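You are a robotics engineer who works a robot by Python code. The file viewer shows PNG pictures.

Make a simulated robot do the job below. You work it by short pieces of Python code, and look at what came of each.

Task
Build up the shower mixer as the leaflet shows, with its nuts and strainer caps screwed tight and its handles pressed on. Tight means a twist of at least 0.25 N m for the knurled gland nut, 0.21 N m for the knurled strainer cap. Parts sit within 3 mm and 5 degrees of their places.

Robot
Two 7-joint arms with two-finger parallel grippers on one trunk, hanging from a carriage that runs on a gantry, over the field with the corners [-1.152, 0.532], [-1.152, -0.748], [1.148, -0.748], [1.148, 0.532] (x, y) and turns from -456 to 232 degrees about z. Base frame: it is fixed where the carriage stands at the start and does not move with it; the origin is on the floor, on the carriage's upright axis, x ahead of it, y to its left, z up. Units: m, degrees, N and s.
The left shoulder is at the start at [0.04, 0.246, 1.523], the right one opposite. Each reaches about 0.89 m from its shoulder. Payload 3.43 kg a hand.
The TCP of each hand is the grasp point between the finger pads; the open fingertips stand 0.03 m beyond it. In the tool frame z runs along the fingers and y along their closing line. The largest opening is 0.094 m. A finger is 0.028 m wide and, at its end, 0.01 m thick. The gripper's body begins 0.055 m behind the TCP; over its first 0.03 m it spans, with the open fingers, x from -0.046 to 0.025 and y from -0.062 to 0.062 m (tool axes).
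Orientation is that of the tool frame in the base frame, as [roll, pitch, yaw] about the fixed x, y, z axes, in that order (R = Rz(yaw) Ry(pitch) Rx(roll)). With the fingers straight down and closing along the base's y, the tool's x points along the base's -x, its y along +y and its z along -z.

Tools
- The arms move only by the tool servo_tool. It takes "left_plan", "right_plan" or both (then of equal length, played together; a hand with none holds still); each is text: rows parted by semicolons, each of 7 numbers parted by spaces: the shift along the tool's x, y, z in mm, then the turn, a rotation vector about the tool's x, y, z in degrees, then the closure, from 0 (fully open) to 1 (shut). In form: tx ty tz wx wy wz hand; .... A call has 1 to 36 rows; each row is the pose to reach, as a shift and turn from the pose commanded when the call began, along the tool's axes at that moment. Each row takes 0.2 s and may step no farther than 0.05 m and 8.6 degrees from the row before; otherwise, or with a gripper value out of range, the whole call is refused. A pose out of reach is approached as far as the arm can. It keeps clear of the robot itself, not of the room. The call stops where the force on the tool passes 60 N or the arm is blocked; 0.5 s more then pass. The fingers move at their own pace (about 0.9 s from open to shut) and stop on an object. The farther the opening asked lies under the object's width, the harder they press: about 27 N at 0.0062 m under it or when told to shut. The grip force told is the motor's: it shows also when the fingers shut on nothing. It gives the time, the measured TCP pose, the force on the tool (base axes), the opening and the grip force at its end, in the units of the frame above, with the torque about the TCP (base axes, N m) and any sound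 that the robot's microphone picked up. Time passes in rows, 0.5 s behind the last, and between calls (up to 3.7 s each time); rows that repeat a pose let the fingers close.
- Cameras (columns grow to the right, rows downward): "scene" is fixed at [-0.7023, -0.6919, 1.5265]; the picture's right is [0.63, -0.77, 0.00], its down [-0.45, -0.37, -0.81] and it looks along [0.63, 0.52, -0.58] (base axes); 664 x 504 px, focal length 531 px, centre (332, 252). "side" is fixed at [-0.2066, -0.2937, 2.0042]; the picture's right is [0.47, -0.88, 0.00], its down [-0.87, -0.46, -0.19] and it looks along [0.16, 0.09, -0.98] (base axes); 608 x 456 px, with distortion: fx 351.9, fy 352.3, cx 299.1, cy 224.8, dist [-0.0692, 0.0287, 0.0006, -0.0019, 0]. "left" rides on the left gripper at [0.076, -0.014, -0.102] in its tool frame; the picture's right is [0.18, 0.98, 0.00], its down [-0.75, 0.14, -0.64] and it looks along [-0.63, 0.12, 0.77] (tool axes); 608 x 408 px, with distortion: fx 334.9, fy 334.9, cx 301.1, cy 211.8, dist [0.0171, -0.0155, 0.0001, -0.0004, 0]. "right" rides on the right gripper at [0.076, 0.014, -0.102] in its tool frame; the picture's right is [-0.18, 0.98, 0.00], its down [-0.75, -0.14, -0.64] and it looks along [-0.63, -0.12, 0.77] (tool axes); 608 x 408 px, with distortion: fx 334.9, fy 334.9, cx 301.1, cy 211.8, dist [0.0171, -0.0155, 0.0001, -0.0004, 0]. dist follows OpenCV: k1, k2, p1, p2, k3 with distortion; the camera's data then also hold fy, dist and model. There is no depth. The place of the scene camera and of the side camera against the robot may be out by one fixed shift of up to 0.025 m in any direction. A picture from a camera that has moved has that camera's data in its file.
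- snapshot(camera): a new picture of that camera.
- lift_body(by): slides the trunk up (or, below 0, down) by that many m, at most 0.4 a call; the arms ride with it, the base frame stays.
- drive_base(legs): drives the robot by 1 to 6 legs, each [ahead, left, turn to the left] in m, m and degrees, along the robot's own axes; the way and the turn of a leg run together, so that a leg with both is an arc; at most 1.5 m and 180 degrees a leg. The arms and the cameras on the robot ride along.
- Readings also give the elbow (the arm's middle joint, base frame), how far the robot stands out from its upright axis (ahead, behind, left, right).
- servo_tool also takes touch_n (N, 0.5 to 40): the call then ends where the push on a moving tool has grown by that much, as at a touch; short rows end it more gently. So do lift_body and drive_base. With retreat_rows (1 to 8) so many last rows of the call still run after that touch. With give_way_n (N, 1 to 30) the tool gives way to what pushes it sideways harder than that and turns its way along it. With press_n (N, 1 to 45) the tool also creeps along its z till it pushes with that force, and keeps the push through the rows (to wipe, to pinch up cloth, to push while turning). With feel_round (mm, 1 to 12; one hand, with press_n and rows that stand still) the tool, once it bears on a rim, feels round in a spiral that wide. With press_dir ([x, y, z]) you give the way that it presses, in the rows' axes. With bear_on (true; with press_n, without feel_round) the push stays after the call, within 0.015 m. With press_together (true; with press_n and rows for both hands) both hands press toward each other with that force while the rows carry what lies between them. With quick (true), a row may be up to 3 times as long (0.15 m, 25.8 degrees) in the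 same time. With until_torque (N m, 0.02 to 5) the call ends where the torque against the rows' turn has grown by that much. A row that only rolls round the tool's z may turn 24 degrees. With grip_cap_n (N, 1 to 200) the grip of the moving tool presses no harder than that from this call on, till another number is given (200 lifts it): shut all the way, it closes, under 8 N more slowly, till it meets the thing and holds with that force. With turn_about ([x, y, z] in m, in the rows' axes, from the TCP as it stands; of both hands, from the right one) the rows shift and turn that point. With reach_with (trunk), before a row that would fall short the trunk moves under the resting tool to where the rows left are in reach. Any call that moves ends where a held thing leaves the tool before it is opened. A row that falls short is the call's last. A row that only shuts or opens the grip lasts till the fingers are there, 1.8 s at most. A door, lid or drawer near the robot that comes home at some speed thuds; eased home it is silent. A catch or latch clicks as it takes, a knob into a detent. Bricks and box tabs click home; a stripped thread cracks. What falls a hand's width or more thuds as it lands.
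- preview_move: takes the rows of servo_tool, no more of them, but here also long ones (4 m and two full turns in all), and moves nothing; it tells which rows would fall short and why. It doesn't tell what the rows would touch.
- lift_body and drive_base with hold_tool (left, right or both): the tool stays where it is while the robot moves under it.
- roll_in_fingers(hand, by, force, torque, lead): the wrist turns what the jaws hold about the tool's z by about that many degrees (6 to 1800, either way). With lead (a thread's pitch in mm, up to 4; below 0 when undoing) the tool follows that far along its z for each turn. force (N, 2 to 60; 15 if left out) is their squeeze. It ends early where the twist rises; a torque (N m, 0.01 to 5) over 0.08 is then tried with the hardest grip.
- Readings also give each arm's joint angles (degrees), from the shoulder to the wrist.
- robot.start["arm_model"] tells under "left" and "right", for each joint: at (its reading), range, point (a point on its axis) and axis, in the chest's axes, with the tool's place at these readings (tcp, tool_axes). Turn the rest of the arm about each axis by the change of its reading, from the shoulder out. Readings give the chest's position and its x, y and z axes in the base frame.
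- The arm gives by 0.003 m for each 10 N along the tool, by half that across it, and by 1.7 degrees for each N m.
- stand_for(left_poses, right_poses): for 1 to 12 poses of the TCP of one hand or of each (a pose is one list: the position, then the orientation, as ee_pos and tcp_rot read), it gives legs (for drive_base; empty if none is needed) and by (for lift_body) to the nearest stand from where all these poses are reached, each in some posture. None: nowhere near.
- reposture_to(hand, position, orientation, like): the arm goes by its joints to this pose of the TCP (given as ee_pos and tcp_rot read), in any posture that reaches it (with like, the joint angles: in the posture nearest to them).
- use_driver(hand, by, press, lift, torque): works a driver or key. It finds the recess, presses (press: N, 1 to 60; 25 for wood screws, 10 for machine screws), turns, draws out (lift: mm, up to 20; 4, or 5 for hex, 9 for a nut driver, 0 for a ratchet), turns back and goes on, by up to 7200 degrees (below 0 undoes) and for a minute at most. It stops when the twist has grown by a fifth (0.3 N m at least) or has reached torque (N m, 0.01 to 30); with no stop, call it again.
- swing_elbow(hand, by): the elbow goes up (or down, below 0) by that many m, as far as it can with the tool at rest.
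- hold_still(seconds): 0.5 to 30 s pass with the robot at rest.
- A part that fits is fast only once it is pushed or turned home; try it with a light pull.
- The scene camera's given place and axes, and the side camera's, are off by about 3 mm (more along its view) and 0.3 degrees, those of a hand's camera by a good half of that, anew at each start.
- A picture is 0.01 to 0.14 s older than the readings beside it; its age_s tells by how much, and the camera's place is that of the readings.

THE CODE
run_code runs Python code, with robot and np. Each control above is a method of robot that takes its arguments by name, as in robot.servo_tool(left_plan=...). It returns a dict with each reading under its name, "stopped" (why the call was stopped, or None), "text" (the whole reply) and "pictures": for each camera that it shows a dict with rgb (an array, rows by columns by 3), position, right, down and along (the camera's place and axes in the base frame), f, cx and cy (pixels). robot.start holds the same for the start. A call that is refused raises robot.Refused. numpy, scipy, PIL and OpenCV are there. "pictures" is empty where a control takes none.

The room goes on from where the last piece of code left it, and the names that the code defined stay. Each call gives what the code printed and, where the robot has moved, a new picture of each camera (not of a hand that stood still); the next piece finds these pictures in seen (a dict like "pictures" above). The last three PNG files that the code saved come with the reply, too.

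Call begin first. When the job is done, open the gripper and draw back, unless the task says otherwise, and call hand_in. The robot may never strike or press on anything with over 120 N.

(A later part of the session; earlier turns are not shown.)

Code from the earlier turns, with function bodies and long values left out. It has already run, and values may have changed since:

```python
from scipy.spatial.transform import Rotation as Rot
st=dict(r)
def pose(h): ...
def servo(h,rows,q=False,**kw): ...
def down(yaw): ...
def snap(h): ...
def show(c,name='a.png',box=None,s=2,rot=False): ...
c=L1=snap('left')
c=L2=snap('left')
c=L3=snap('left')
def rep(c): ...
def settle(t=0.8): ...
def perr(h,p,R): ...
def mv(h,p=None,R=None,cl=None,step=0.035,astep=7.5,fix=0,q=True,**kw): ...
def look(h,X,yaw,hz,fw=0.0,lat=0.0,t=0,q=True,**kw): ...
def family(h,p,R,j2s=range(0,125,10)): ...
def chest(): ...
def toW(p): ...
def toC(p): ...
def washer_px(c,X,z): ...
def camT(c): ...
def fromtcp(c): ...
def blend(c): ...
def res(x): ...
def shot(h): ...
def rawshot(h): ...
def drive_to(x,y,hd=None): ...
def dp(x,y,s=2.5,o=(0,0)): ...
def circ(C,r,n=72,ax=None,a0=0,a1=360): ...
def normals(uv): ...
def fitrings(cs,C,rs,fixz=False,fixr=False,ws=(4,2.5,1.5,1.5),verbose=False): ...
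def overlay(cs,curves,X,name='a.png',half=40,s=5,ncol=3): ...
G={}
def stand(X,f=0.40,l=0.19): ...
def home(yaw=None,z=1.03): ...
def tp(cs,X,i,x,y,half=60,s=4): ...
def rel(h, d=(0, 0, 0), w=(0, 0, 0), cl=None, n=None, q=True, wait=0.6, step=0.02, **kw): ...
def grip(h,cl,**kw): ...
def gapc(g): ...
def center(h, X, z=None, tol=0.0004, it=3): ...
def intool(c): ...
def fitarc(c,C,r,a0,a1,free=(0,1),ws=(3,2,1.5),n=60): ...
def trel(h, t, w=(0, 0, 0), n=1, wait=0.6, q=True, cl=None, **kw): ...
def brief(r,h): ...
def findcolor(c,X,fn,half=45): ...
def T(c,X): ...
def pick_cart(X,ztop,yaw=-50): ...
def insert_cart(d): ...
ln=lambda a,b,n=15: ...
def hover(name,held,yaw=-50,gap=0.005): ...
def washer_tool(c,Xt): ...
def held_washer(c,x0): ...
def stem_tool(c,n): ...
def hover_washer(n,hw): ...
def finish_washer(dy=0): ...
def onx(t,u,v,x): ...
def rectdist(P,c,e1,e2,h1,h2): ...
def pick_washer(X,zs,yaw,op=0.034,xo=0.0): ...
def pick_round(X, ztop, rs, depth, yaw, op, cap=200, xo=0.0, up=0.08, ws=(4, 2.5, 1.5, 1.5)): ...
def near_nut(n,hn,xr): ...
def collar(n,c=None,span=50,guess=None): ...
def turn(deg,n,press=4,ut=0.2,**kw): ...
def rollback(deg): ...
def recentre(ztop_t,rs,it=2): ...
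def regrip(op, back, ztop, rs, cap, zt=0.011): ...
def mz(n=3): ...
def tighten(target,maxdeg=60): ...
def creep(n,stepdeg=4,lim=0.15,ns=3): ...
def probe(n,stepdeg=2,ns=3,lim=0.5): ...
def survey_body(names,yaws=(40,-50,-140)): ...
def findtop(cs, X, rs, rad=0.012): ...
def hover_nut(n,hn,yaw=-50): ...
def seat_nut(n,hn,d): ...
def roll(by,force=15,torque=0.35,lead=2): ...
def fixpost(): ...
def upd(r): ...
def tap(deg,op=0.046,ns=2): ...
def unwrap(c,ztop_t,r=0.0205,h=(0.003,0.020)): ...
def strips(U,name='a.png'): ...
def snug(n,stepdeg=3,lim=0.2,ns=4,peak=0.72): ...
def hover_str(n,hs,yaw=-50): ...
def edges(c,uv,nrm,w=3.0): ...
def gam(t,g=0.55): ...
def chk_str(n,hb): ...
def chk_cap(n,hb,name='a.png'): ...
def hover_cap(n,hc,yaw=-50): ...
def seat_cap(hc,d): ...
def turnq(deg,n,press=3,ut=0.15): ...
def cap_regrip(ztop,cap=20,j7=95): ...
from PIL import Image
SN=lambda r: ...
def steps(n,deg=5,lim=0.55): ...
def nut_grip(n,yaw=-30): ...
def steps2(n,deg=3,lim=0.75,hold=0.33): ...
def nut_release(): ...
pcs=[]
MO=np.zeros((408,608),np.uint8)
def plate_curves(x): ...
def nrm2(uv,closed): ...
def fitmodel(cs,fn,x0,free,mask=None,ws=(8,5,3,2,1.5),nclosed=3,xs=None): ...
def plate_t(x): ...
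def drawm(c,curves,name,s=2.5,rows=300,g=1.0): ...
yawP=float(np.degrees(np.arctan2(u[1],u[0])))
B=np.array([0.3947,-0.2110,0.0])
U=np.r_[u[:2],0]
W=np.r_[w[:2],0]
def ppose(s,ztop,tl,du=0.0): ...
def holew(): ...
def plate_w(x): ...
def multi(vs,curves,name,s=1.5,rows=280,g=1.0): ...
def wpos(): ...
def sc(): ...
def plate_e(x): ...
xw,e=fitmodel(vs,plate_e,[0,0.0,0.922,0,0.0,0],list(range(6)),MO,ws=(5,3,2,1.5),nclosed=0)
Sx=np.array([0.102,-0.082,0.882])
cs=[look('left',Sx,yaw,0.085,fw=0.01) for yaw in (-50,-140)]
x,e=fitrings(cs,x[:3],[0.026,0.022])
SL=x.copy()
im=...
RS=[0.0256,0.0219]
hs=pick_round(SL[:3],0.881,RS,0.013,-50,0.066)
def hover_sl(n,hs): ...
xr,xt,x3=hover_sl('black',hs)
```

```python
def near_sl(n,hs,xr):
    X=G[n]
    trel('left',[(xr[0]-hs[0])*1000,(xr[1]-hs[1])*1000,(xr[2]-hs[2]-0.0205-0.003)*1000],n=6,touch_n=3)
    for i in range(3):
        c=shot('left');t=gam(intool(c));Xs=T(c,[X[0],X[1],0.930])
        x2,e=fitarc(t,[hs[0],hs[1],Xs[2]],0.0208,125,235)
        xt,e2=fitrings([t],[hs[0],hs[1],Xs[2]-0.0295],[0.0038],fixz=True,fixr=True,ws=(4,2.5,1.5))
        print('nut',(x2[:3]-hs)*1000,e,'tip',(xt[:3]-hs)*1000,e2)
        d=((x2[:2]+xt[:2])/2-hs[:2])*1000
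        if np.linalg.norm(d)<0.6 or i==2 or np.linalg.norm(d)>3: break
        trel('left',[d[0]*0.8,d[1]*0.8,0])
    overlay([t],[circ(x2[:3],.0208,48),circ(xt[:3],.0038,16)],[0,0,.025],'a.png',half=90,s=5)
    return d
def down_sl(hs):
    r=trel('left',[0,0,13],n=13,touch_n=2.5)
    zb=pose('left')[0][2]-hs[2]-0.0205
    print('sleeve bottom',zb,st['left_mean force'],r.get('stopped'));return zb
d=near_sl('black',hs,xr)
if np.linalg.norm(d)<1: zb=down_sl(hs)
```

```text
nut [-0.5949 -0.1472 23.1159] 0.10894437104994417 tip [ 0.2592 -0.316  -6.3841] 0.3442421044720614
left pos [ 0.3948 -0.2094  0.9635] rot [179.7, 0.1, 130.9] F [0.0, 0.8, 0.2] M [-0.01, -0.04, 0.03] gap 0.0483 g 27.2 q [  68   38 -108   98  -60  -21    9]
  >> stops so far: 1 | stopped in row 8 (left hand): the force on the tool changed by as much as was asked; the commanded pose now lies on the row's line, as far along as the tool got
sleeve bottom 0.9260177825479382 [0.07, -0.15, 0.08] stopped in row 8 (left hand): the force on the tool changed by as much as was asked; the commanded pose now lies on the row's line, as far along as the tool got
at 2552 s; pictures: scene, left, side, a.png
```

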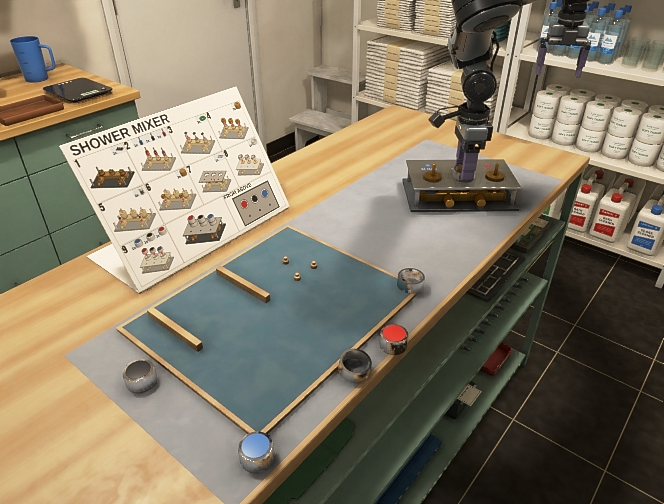

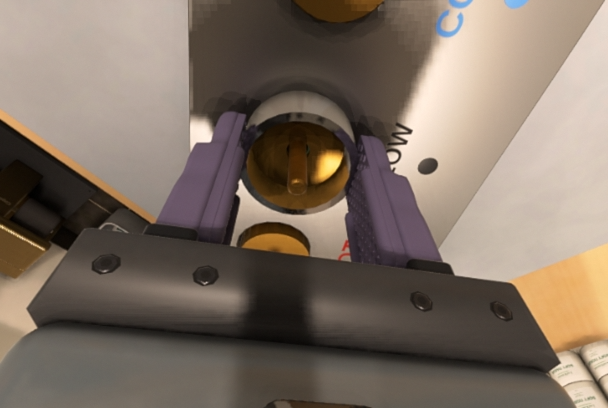

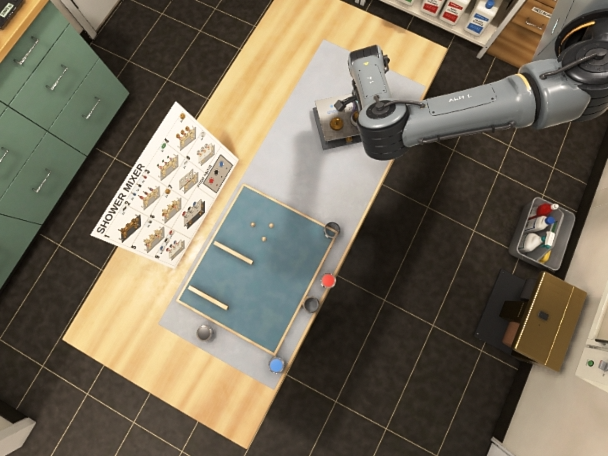

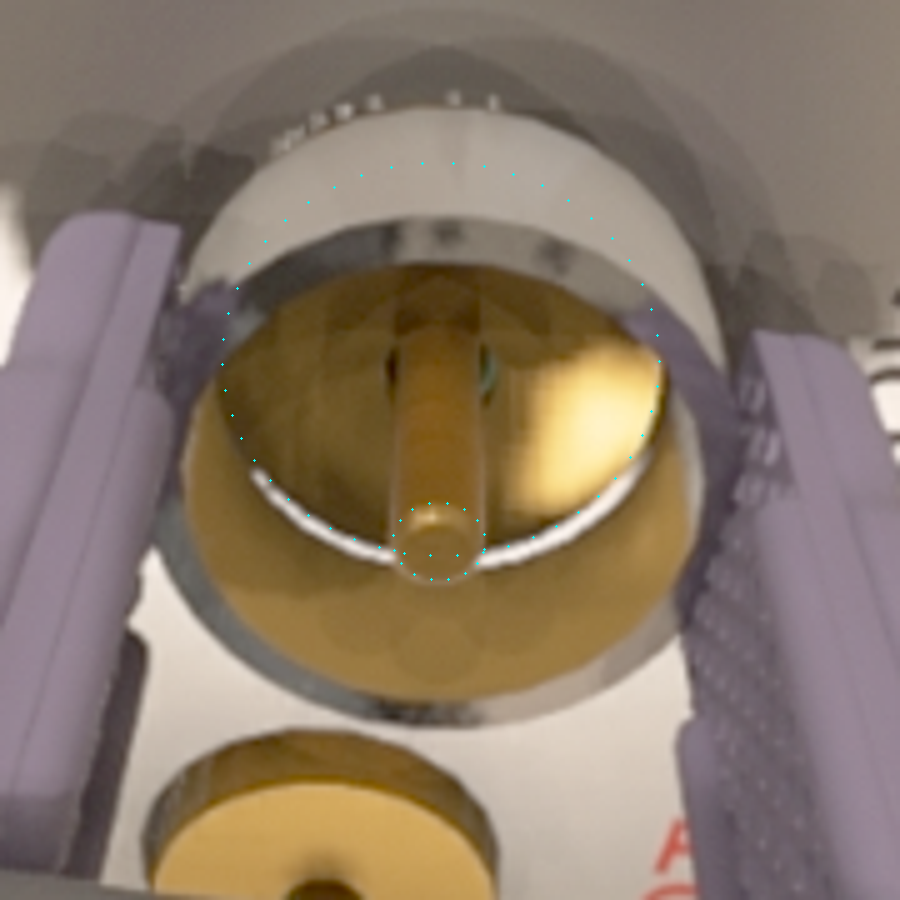

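```python
def press_sl(hs):
    r=servo('left',[[0,0,0,0,0,0,1.0]]*10,press_n=3);settle()
    zb=pose('left')[0][2]-hs[2]-0.0205
    print('sleeve bottom',zb,st['left_mean force'],st['left_moment']);return zb
zb=press_sl(hs)
def let_go(op):
    servo('left',[[0]*6+[gapc(op)]]*3,True);settle(0.5)
    r=rel('left',[0,0,0.03],n=6,touch_n=4);assert not r.get('stopped')
    rel('left',[0,0,1.04-pose('left')[0][2]])
if zb<0.9235:
    let_go(0.060)
    c=shot('left');X=G['black'];x,e=fitrings([c],[X[0],X[1],0.9425],RS,fixz=True,fixr=True);print(x,e,(x[:3]-B)@U,(x[:3]-B)@W)
    overlay([c],[circ(x[:3],r_,48) for r_ in RS],x[:3],'a.png',half=70,s=5)
```

```text
left pos [ 0.3948 -0.2092  0.9634] rot [179.9, 0.2, 131.1] F [-0.4, 0.0, 2.7] M [-0.05, 0.06, 0.01] gap 0.0483 g 26.5 q [  68   38 -108   98  -61  -21    9]
  >> stops so far: 1
sleeve bottom 0.9259177825479382 [0.21, -0.43, 2.99] [-0.07, 0.07, -0.02]
at 2555 s; pictures: scene, side
```

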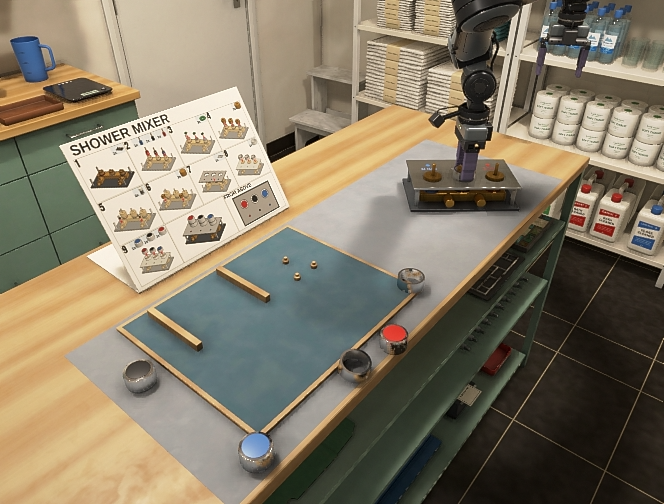

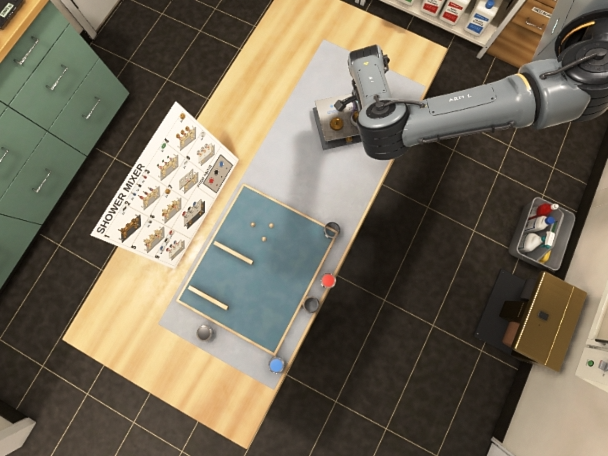

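```python
c=shot('left');t=gam(intool(c));X=G['black'];Xs=T(c,[X[0],X[1],0.930])
x3,e=fitrings([t],hs,RS,fixz=False,fixr=True,ws=(2.5,1.5,1.5));print('sleeve',x3,e)
xt,e2=fitrings([t],[hs[0],hs[1],Xs[2]-0.0295],[0.0038],fixz=True,fixr=True,ws=(4,2.5,1.5));print('tip',(xt[:3]-hs)*1000,e2, Xs)
overlay([t],[circ(xt[:3],.0038,16),circ([xt[0],xt[1],Xs[2]],.0208,48),circ([hs[0],hs[1],hs[2]+0.0205],.0256,48),circ([hs[0],hs[1],hs[2]+0.0205],.0219,48)],[0,0,.025],'a.png',half=80,s=7)
show(robot.snapshot(camera='scene')['pictures']['scene'],'b.png',box=(430,150,510,200),s=12)
```

```text
sleeve [-0.0008 -0.0007  0.018   0.0256  0.0219] 0.13566833200490763
tip [  0.4658  -0.3403 -13.2249] 0.28332821995878543 [-0.001  -0.001   0.0333]
at 2555 s; pictures: a.png, b.png
```

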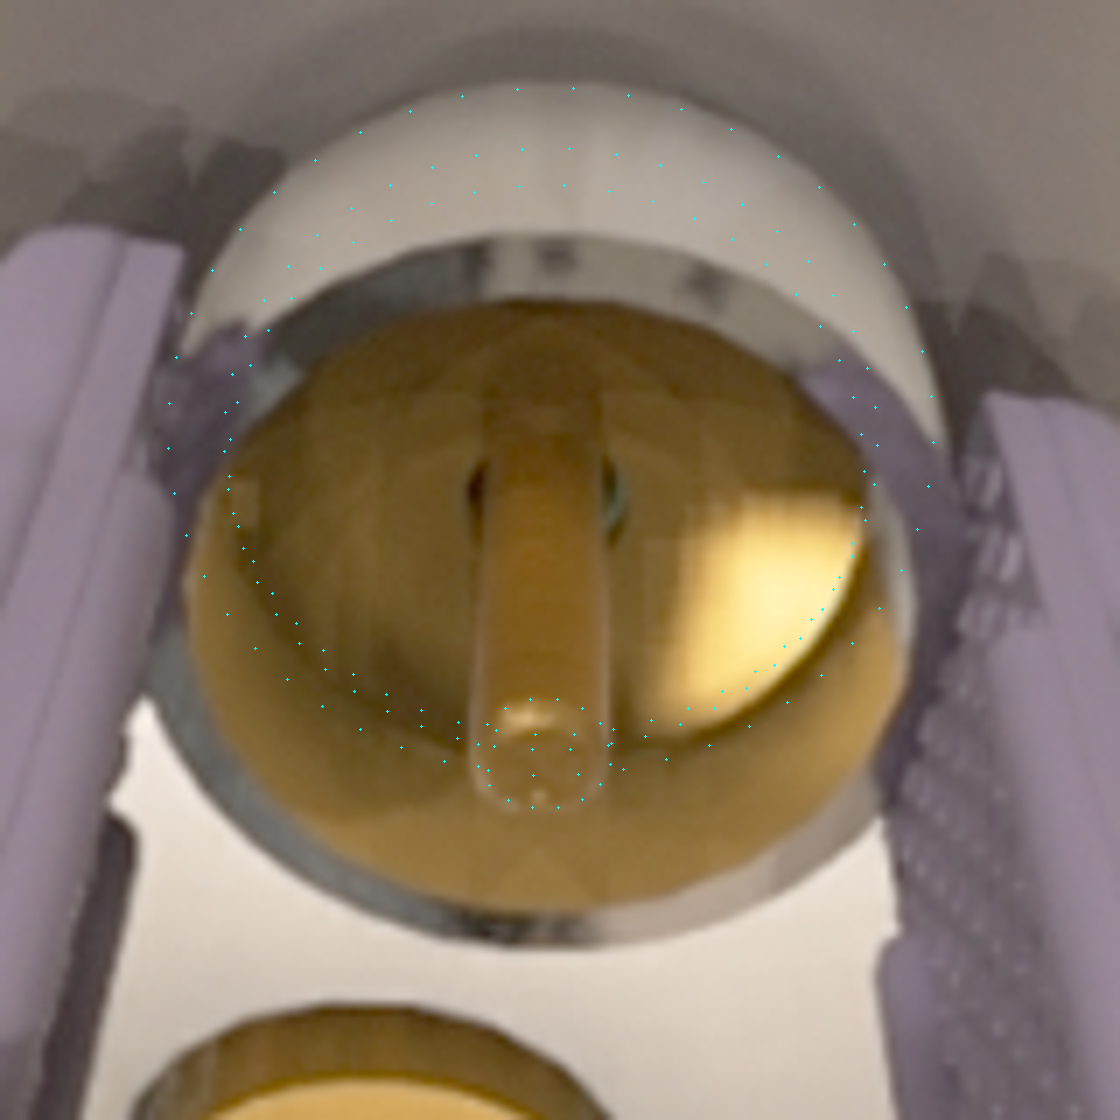

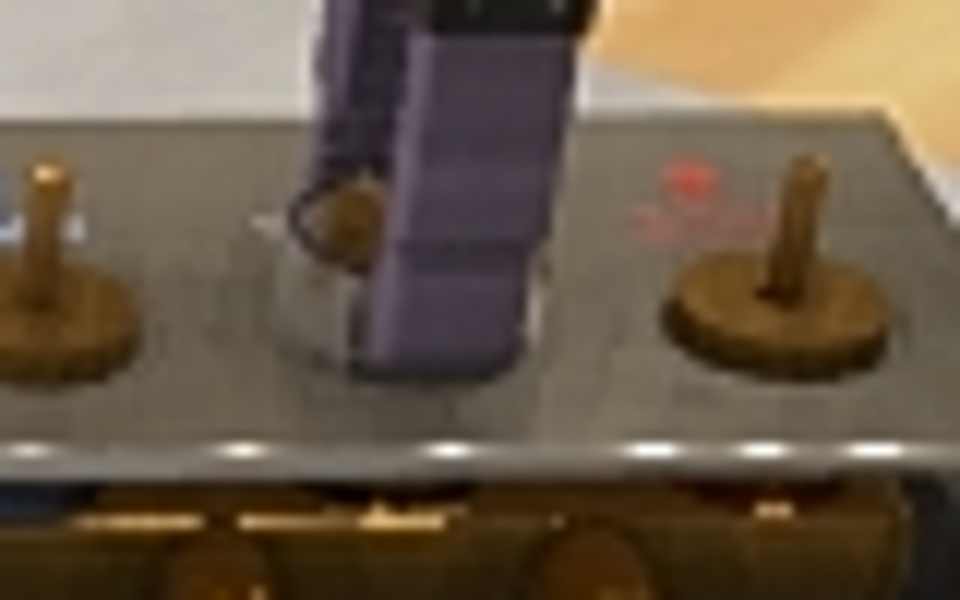

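```python
let_go(0.060);grip('left',0.0)
def survey_top(n,z,rs,hz=0.075,name='a.png',zb=None):
    X=np.array([*G[n][:2],z])
    cs=[look('left',X,yawP+90,0.045,fw=0.07,t=25)]
    mv('left',X+[0,0,0.1],down(yawP+90))
    cs+=[look('left',X,yaw,hz,fw=0.01) for yaw in (yawP+90,yawP,yawP-90)]
    mv('left',None,down(yawP));fixpost()
    x,e=fitrings(cs,X,rs,fixr=True);print(n,x,e,'u,w',(x[:3]-B)@U,(x[:3]-B)@W)
    overlay(cs,[circ(x[:3],r_,48) for r_ in rs]+[circ([x[0],x[1],0.9225],0.0256,48)],x[:3],name,half=70,s=4,ncol=2)
    return x,cs
x,cs=survey_top('black',0.944,RS)
xw,e=fitmodel(cs[1:],plate_e,xw,[0,1,2,3],MO,ws=(3,2,1.5),nclosed=0);print(xw,e)
```

```text
gap 0.0941 force 0.0 [-0.19, 0.2, -0.14]
black [ 0.3949 -0.2098  0.9459  0.0256  0.0219] 0.227395830092241 u,w -0.0008297365517044693 0.0009170697435505418
[-0.0011  0.0002  0.9228 -0.0084 -0.0035  0.003 ] 0.2387886858974062
at 2581 s; pictures: scene, left, side, a.png
```

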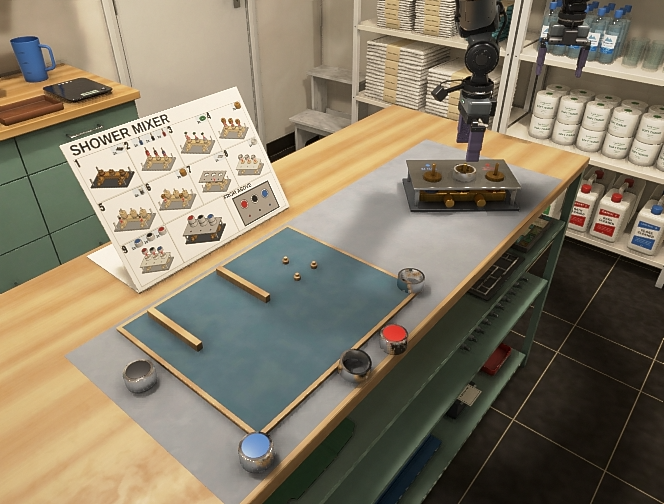

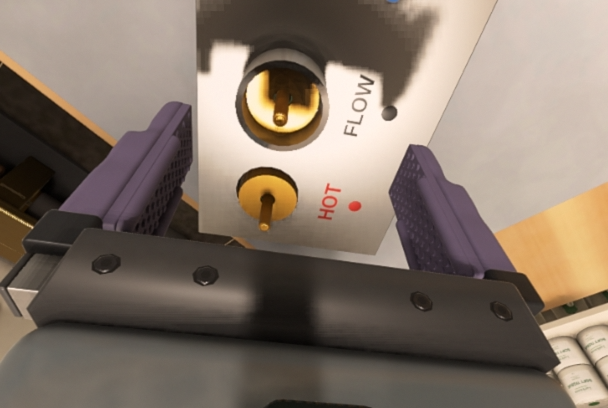

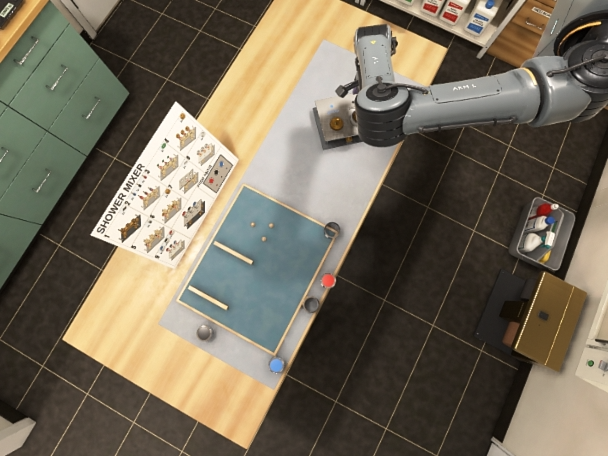

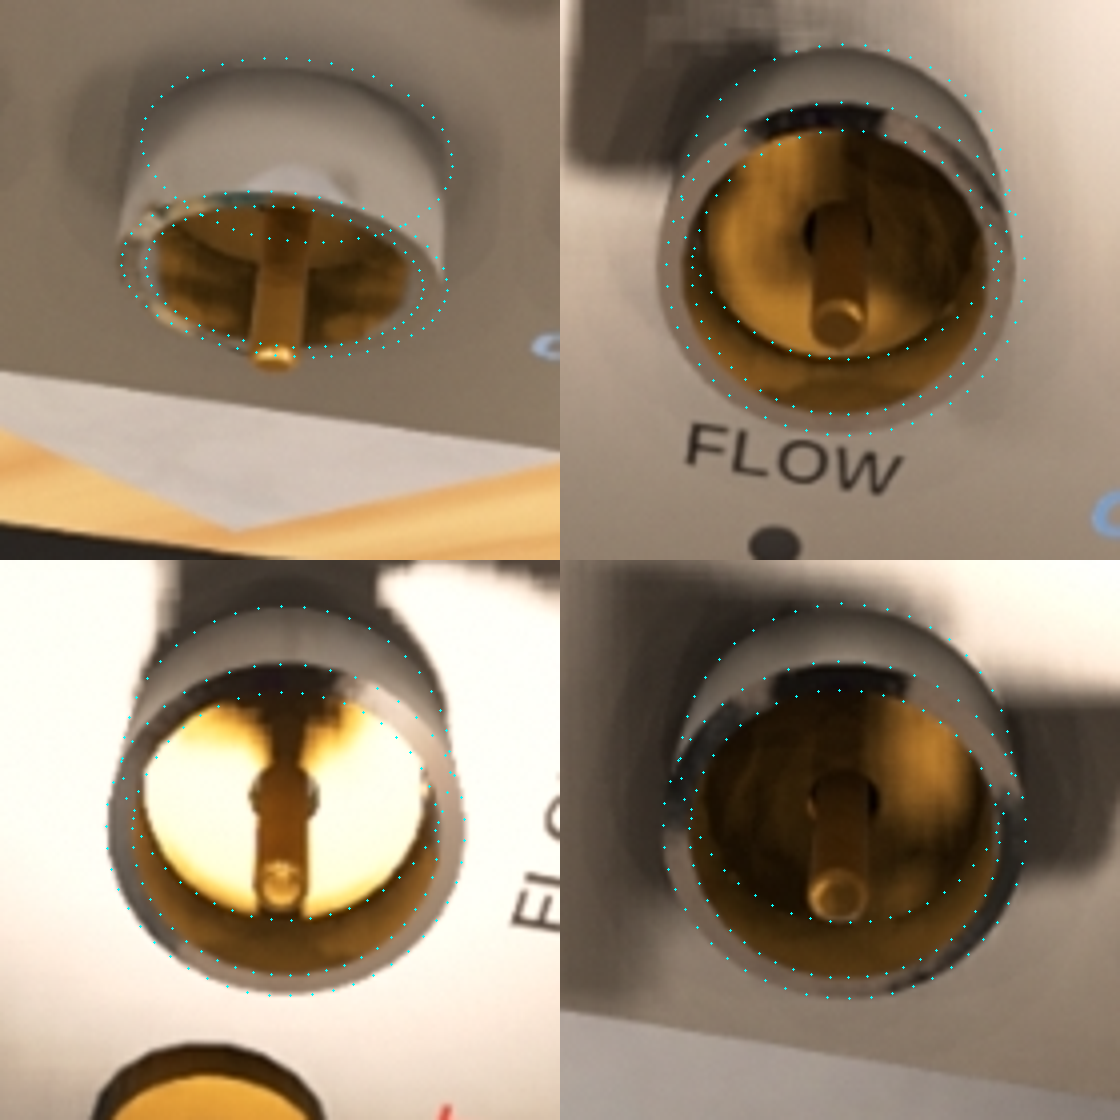

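```python
home(-50,1.06)
Sx=np.array([0.038,-0.293,0.884])
stand(Sx);fixpost()
cs=[look('left',Sx,yaw,0.09,fw=0.01) for yaw in (-50,-140)]
mv('left',None,down(-50));fixpost()
cs.append(look('left',Sx,40,0.09,fw=0.01))
cs.append(look('left',Sx,40,0.06,fw=0.06,t=25))
mv('left',Sx+[0,0,0.13],down(0))
overlay(cs,[],Sx,'a.png',half=70,s=4,ncol=2)
```

```text
at [0.2176, -0.6992, 90.1]
at 2606 s; pictures: scene, right, left, side, a.png
```

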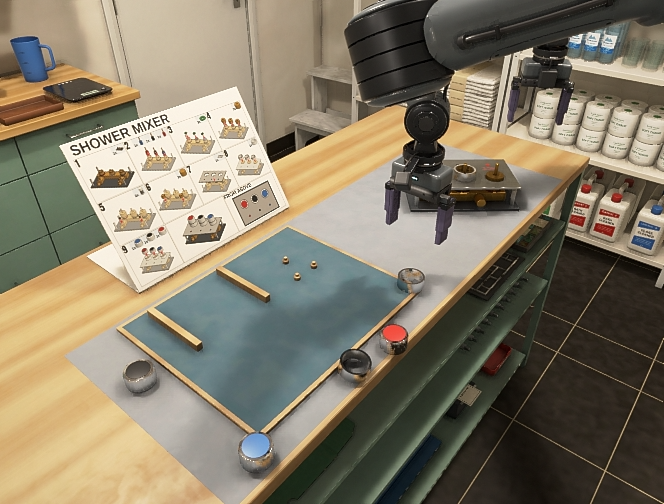

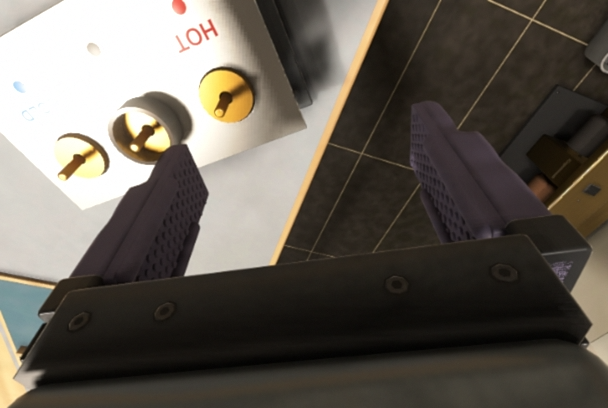

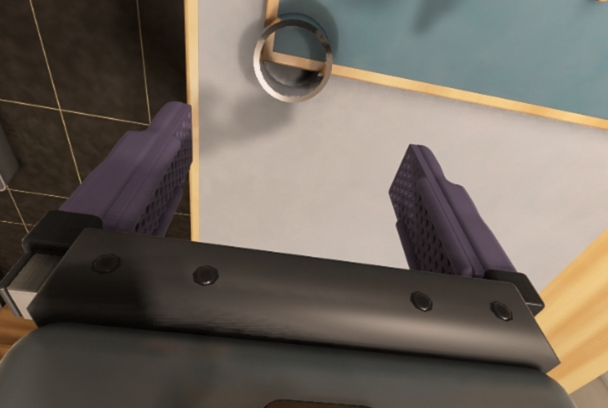

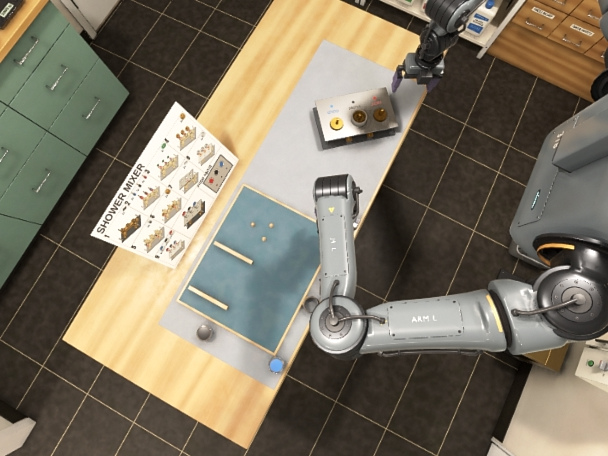

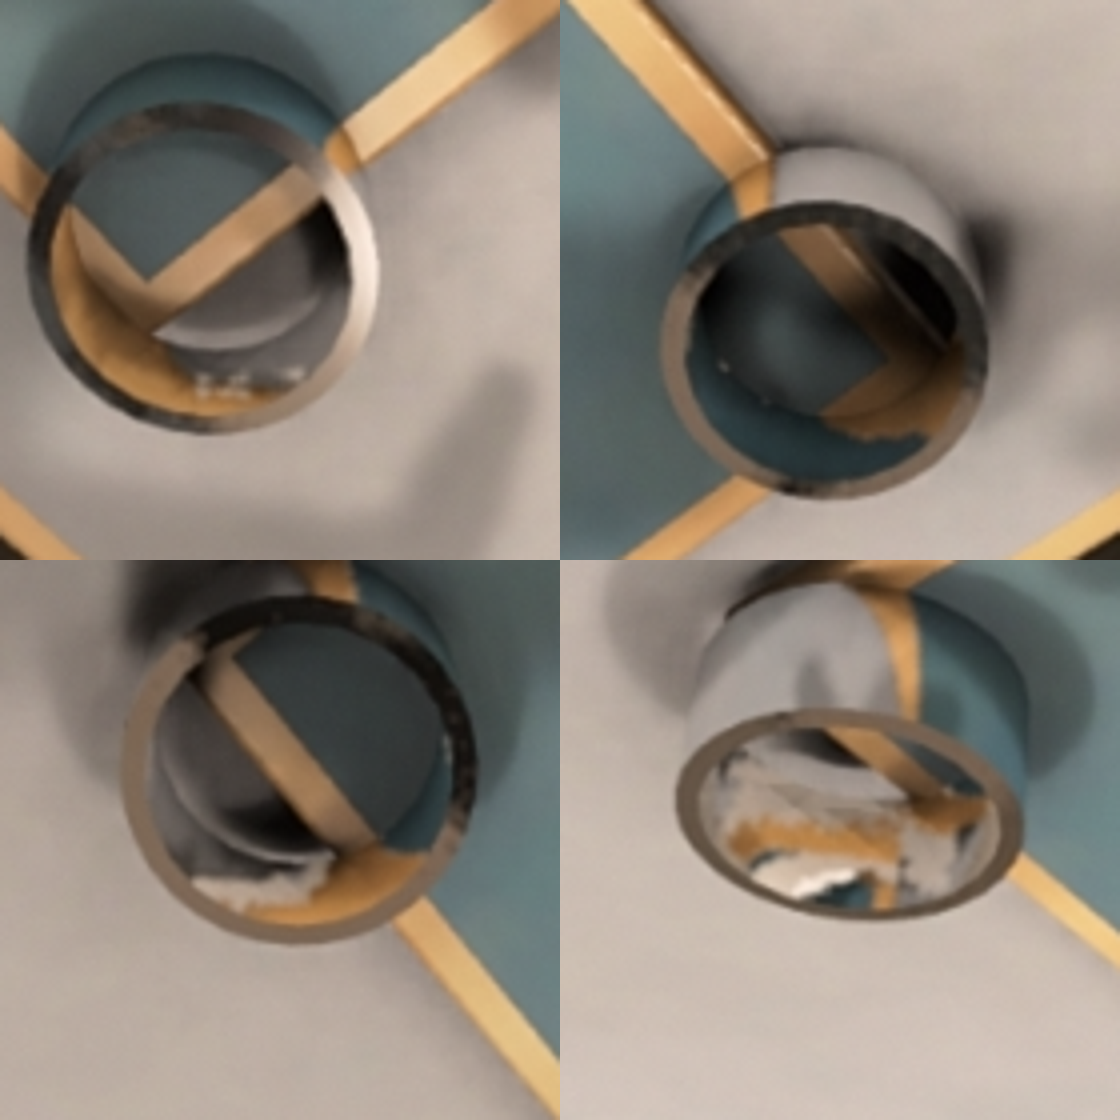

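```python
def ring_m(rs):
    def fn(x):
        R=Rot.from_rotvec([x[3],x[4],0]).as_matrix()
        return [circ([0,0,0],r_,60)@R.T+x[:3] for r_ in rs]
    return fn
x,e=findtop(cs[:3],Sx+[-0.008,-0.008,0.005],RS,rad=0.014);print(x,e)
x2,e=fitmodel(cs,ring_m(RS),[*x[:3],0,0],[0,1,2,3,4],MO,ws=(4,2.5,1.5,1.5),nclosed=2);print(x2,np.degrees(x2[3:]),e)
overlay(cs,ring_m(RS)(x2),x2[:3],'a.png',half=70,s=4,ncol=2)
```

```text
[ 0.029  -0.3001  0.889   0.0256  0.0219] 0.3691465419978446
[ 0.0291 -0.3002  0.8891 -0.0035  0.0019] [-0.2013  0.1083] 0.2971916896717925
at 2606 s; pictures: a.png
```

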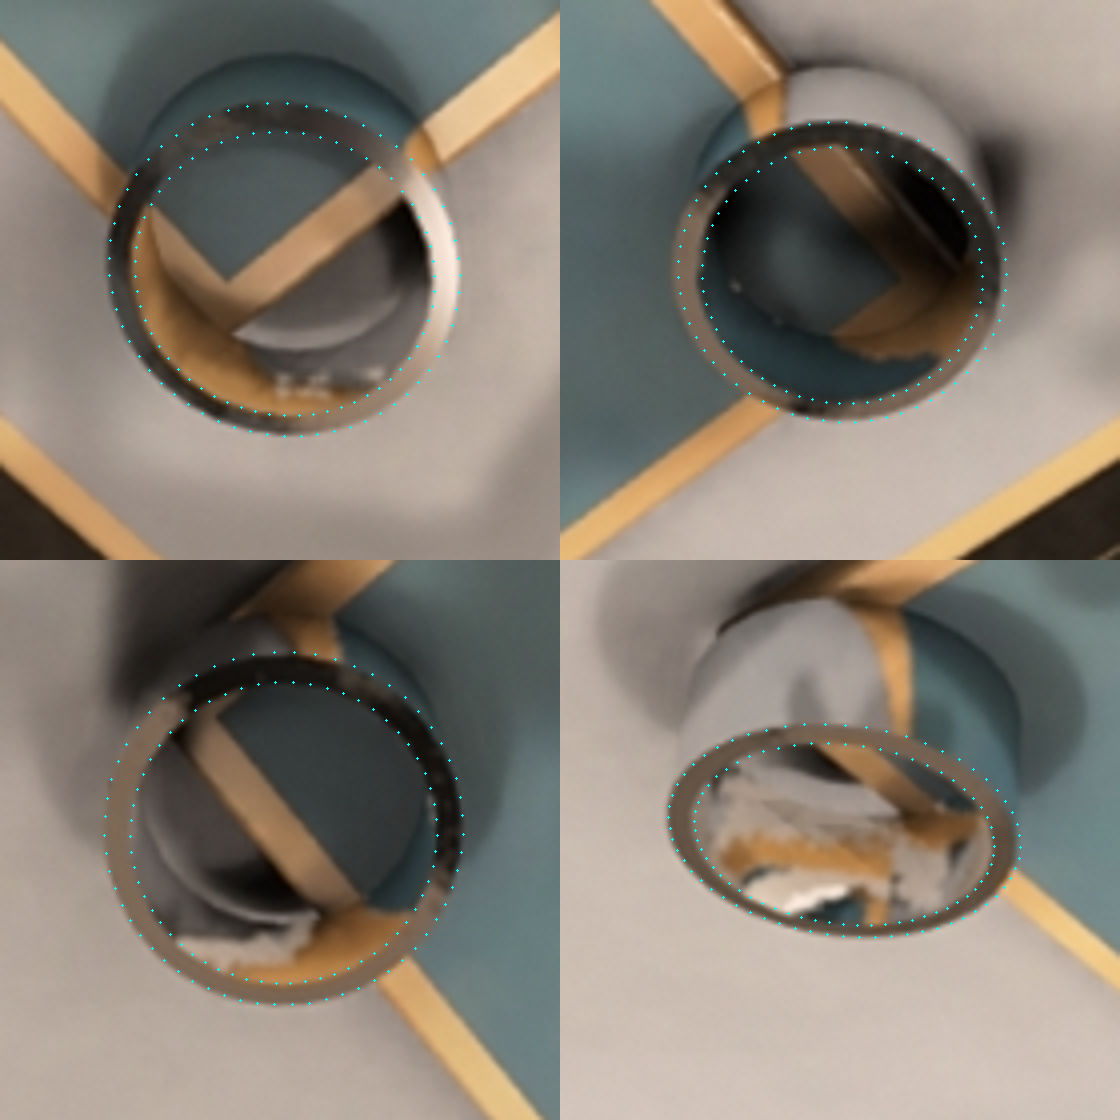

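```python
mv('left',None,down(-50));fixpost()
hs=pick_round(x2[:3],0.8893,RS,0.013,-50,0.066)
print(st['left_finger_gap'])
home(-50,1.05)
xr,xt,x3=hover_sl('red',hs)
assert np.linalg.norm(xr[:2]-xt[:2])<0.002
d=near_sl('red',hs,(xr+np.r_[xt[:2],xr[2:]])/2-[0,0,0.0015,0])
if np.linalg.norm(d)<1: zb=down_sl(hs);zb=press_sl(hs)
```

```text
top in tool [ 0.0007 -0.0001  0.0454  0.0256  0.0219] 0.12582355174206308
[-0.0009 -0.0011  0.0167  0.0256  0.0219] 0.12680730413863583 [ 0.0288 -0.2986  0.906 ]
gap 0.0503 force 26.7 [0.0, -0.19, -0.5]
held [ 0.0002 -0.0009  0.0165  0.0256  0.0219] 0.1254530003840781
0.0503
at [0.6267, -0.6648, 90.3]
nut [-0.0015 -0.0008  0.0717] [-0.002  -0.001   0.0717  0.0208] 0.11147871378352639
tip [-0.0019 -0.0011  0.0422  0.0038] 0.26115981442829095
sleeve [ 0.0002 -0.0008  0.0165  0.0256  0.0219] 0.1287923252202519
nut [-1.565  -0.3878 25.6999] 0.08278112086471771 tip [-1.1336 -0.6157 -3.8001] 0.25075872597424964
nut [-0.3617 -0.3979 25.4221] 0.15313987236957183 tip [-0.0475 -0.5995 -4.0779] 0.22174374014590037
left pos [ 0.4446 -0.2668  0.9635] rot [-180.0, -0.3, 130.7] F [-0.1, -0.4, 0.3] M [-0.03, 0.04, 0.01] gap 0.0503 g 26.9 q [  68   35 -106   97  -63  -22   10]
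  >> stops so far: 1 | stopped in row 11 (left hand): the force on the tool changed by as much as was asked; the commanded pose now lies on the row's line, as far along as the tool got
sleeve bottom 0.9262071611805562 [0.04, -0.09, 0.3] stopped in row 11 (left hand): the force on the tool changed by as much as was asked; the commanded pose now lies on the row's line, as far along as the tool got
left pos [ 0.4431 -0.2679  0.9632] rot [-180.0, -0.2, 130.7] F [0.3, 0.2, 2.2] M [-0.08, -0.07, -0.05] gap 0.0503 g 27.2 q [  68   35 -106   97  -63  -22    9]
  >> stops so far: 1
sleeve bottom 0.9262071611805562 [-0.08, -0.52, 2.89] [-0.04, -0.04, -0.03]
at 2642 s; pictures: scene, right, left, side, c.png, a.png
```

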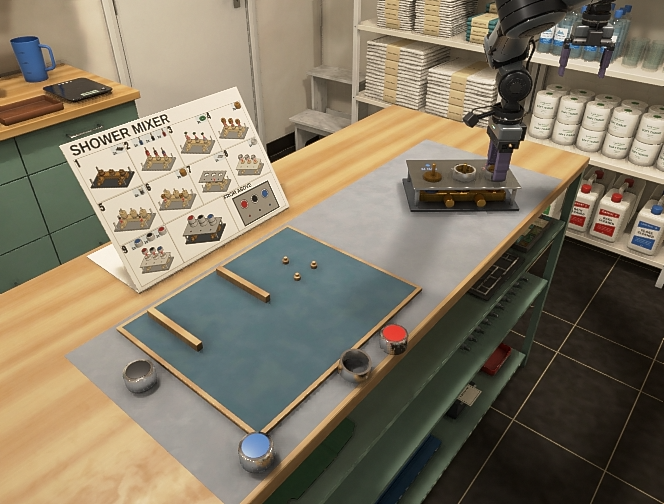

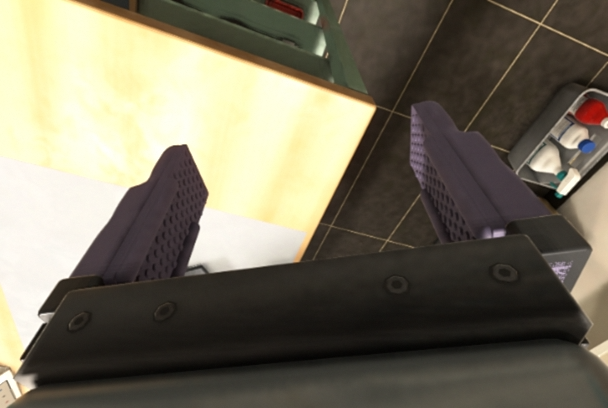

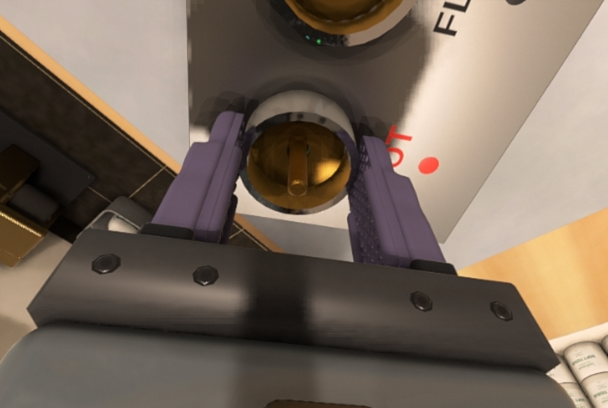

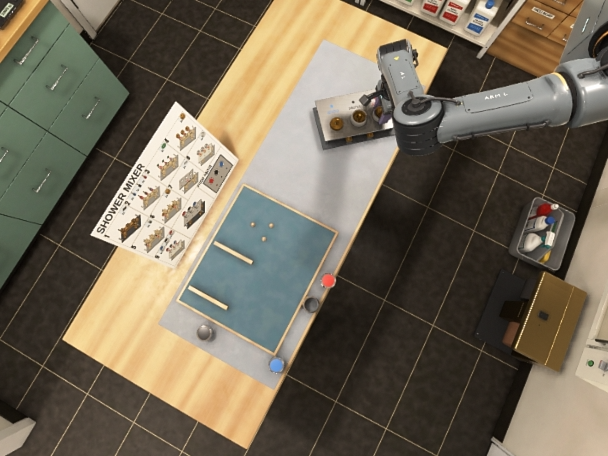

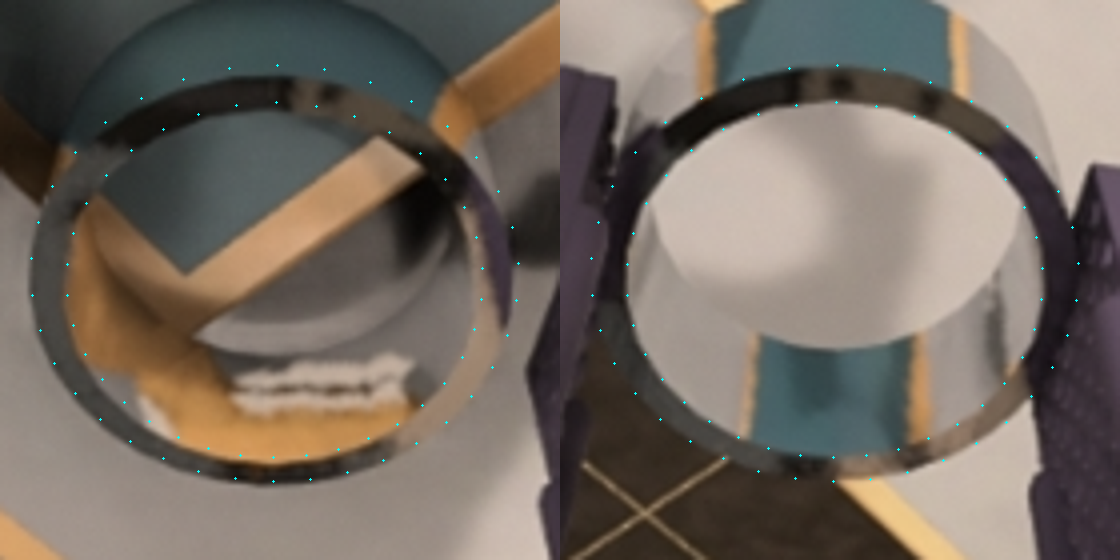

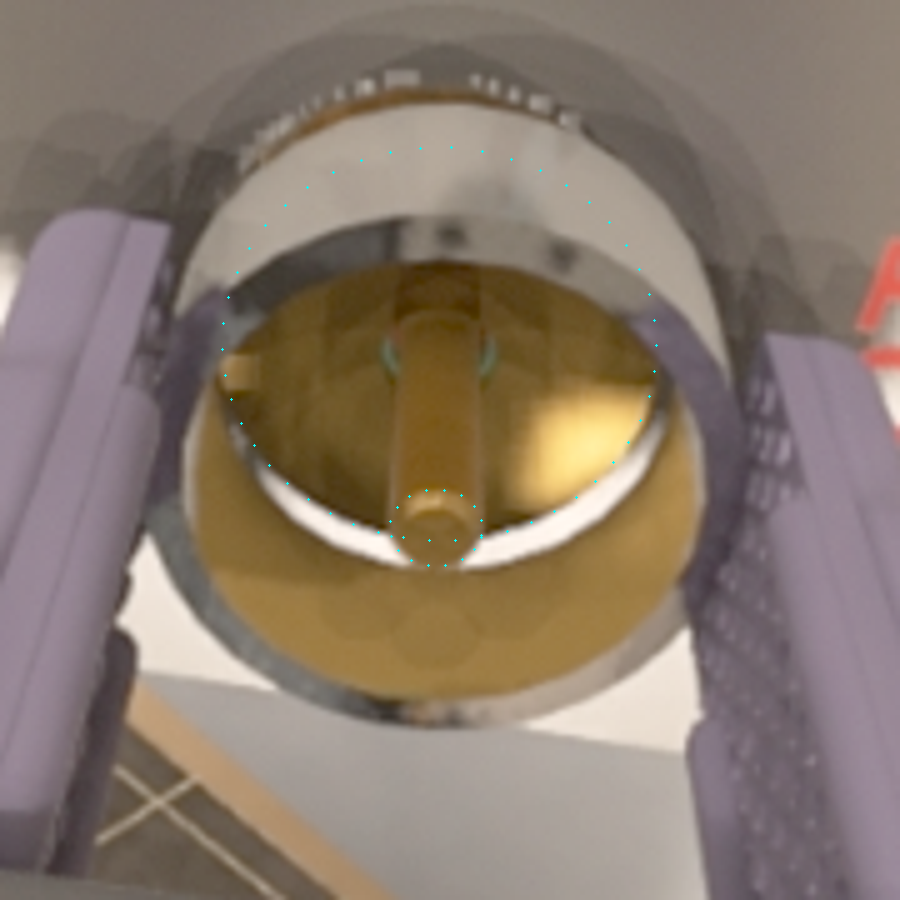

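```python
let_go(0.062);grip('left',0.0)
home(-50,1.06)
Sx=np.array([-0.209,-0.350,0.882]);Hr=np.array([-0.121,-0.362,0.89])
stand(Sx);fixpost()
Mx=(Sx+Hr)/2
cs=[look('left',Mx,yaw,0.11,fw=0.02) for yaw in (-20,-90,-160)]
mv('left',None,down(-90));fixpost()
x,e=findtop(cs,Sx,RS,rad=0.014);print(x,e)
x2,e=fitmodel(cs,ring_m(RS),[*x[:3],0,0],[0,1,2,3,4],MO,ws=(4,2.5,1.5,1.5),nclosed=2);print(x2,np.degrees(x2[3:]),e)
multi(cs,ring_m(RS)(x2),'a.png')
```

```text
gap 0.0941 force 0.0 [0.02, 0.1, -0.09]
at [-0.0199, -0.7172, 89.9]
[-0.2091 -0.3482  0.882   0.0256  0.0219] 0.460304910771763
[-0.2097 -0.3486  0.8851  0.1631 -0.0107] [ 9.3455 -0.6118] 0.24975794187485595
at 2670 s; pictures: scene, right, left, side, a.png
```

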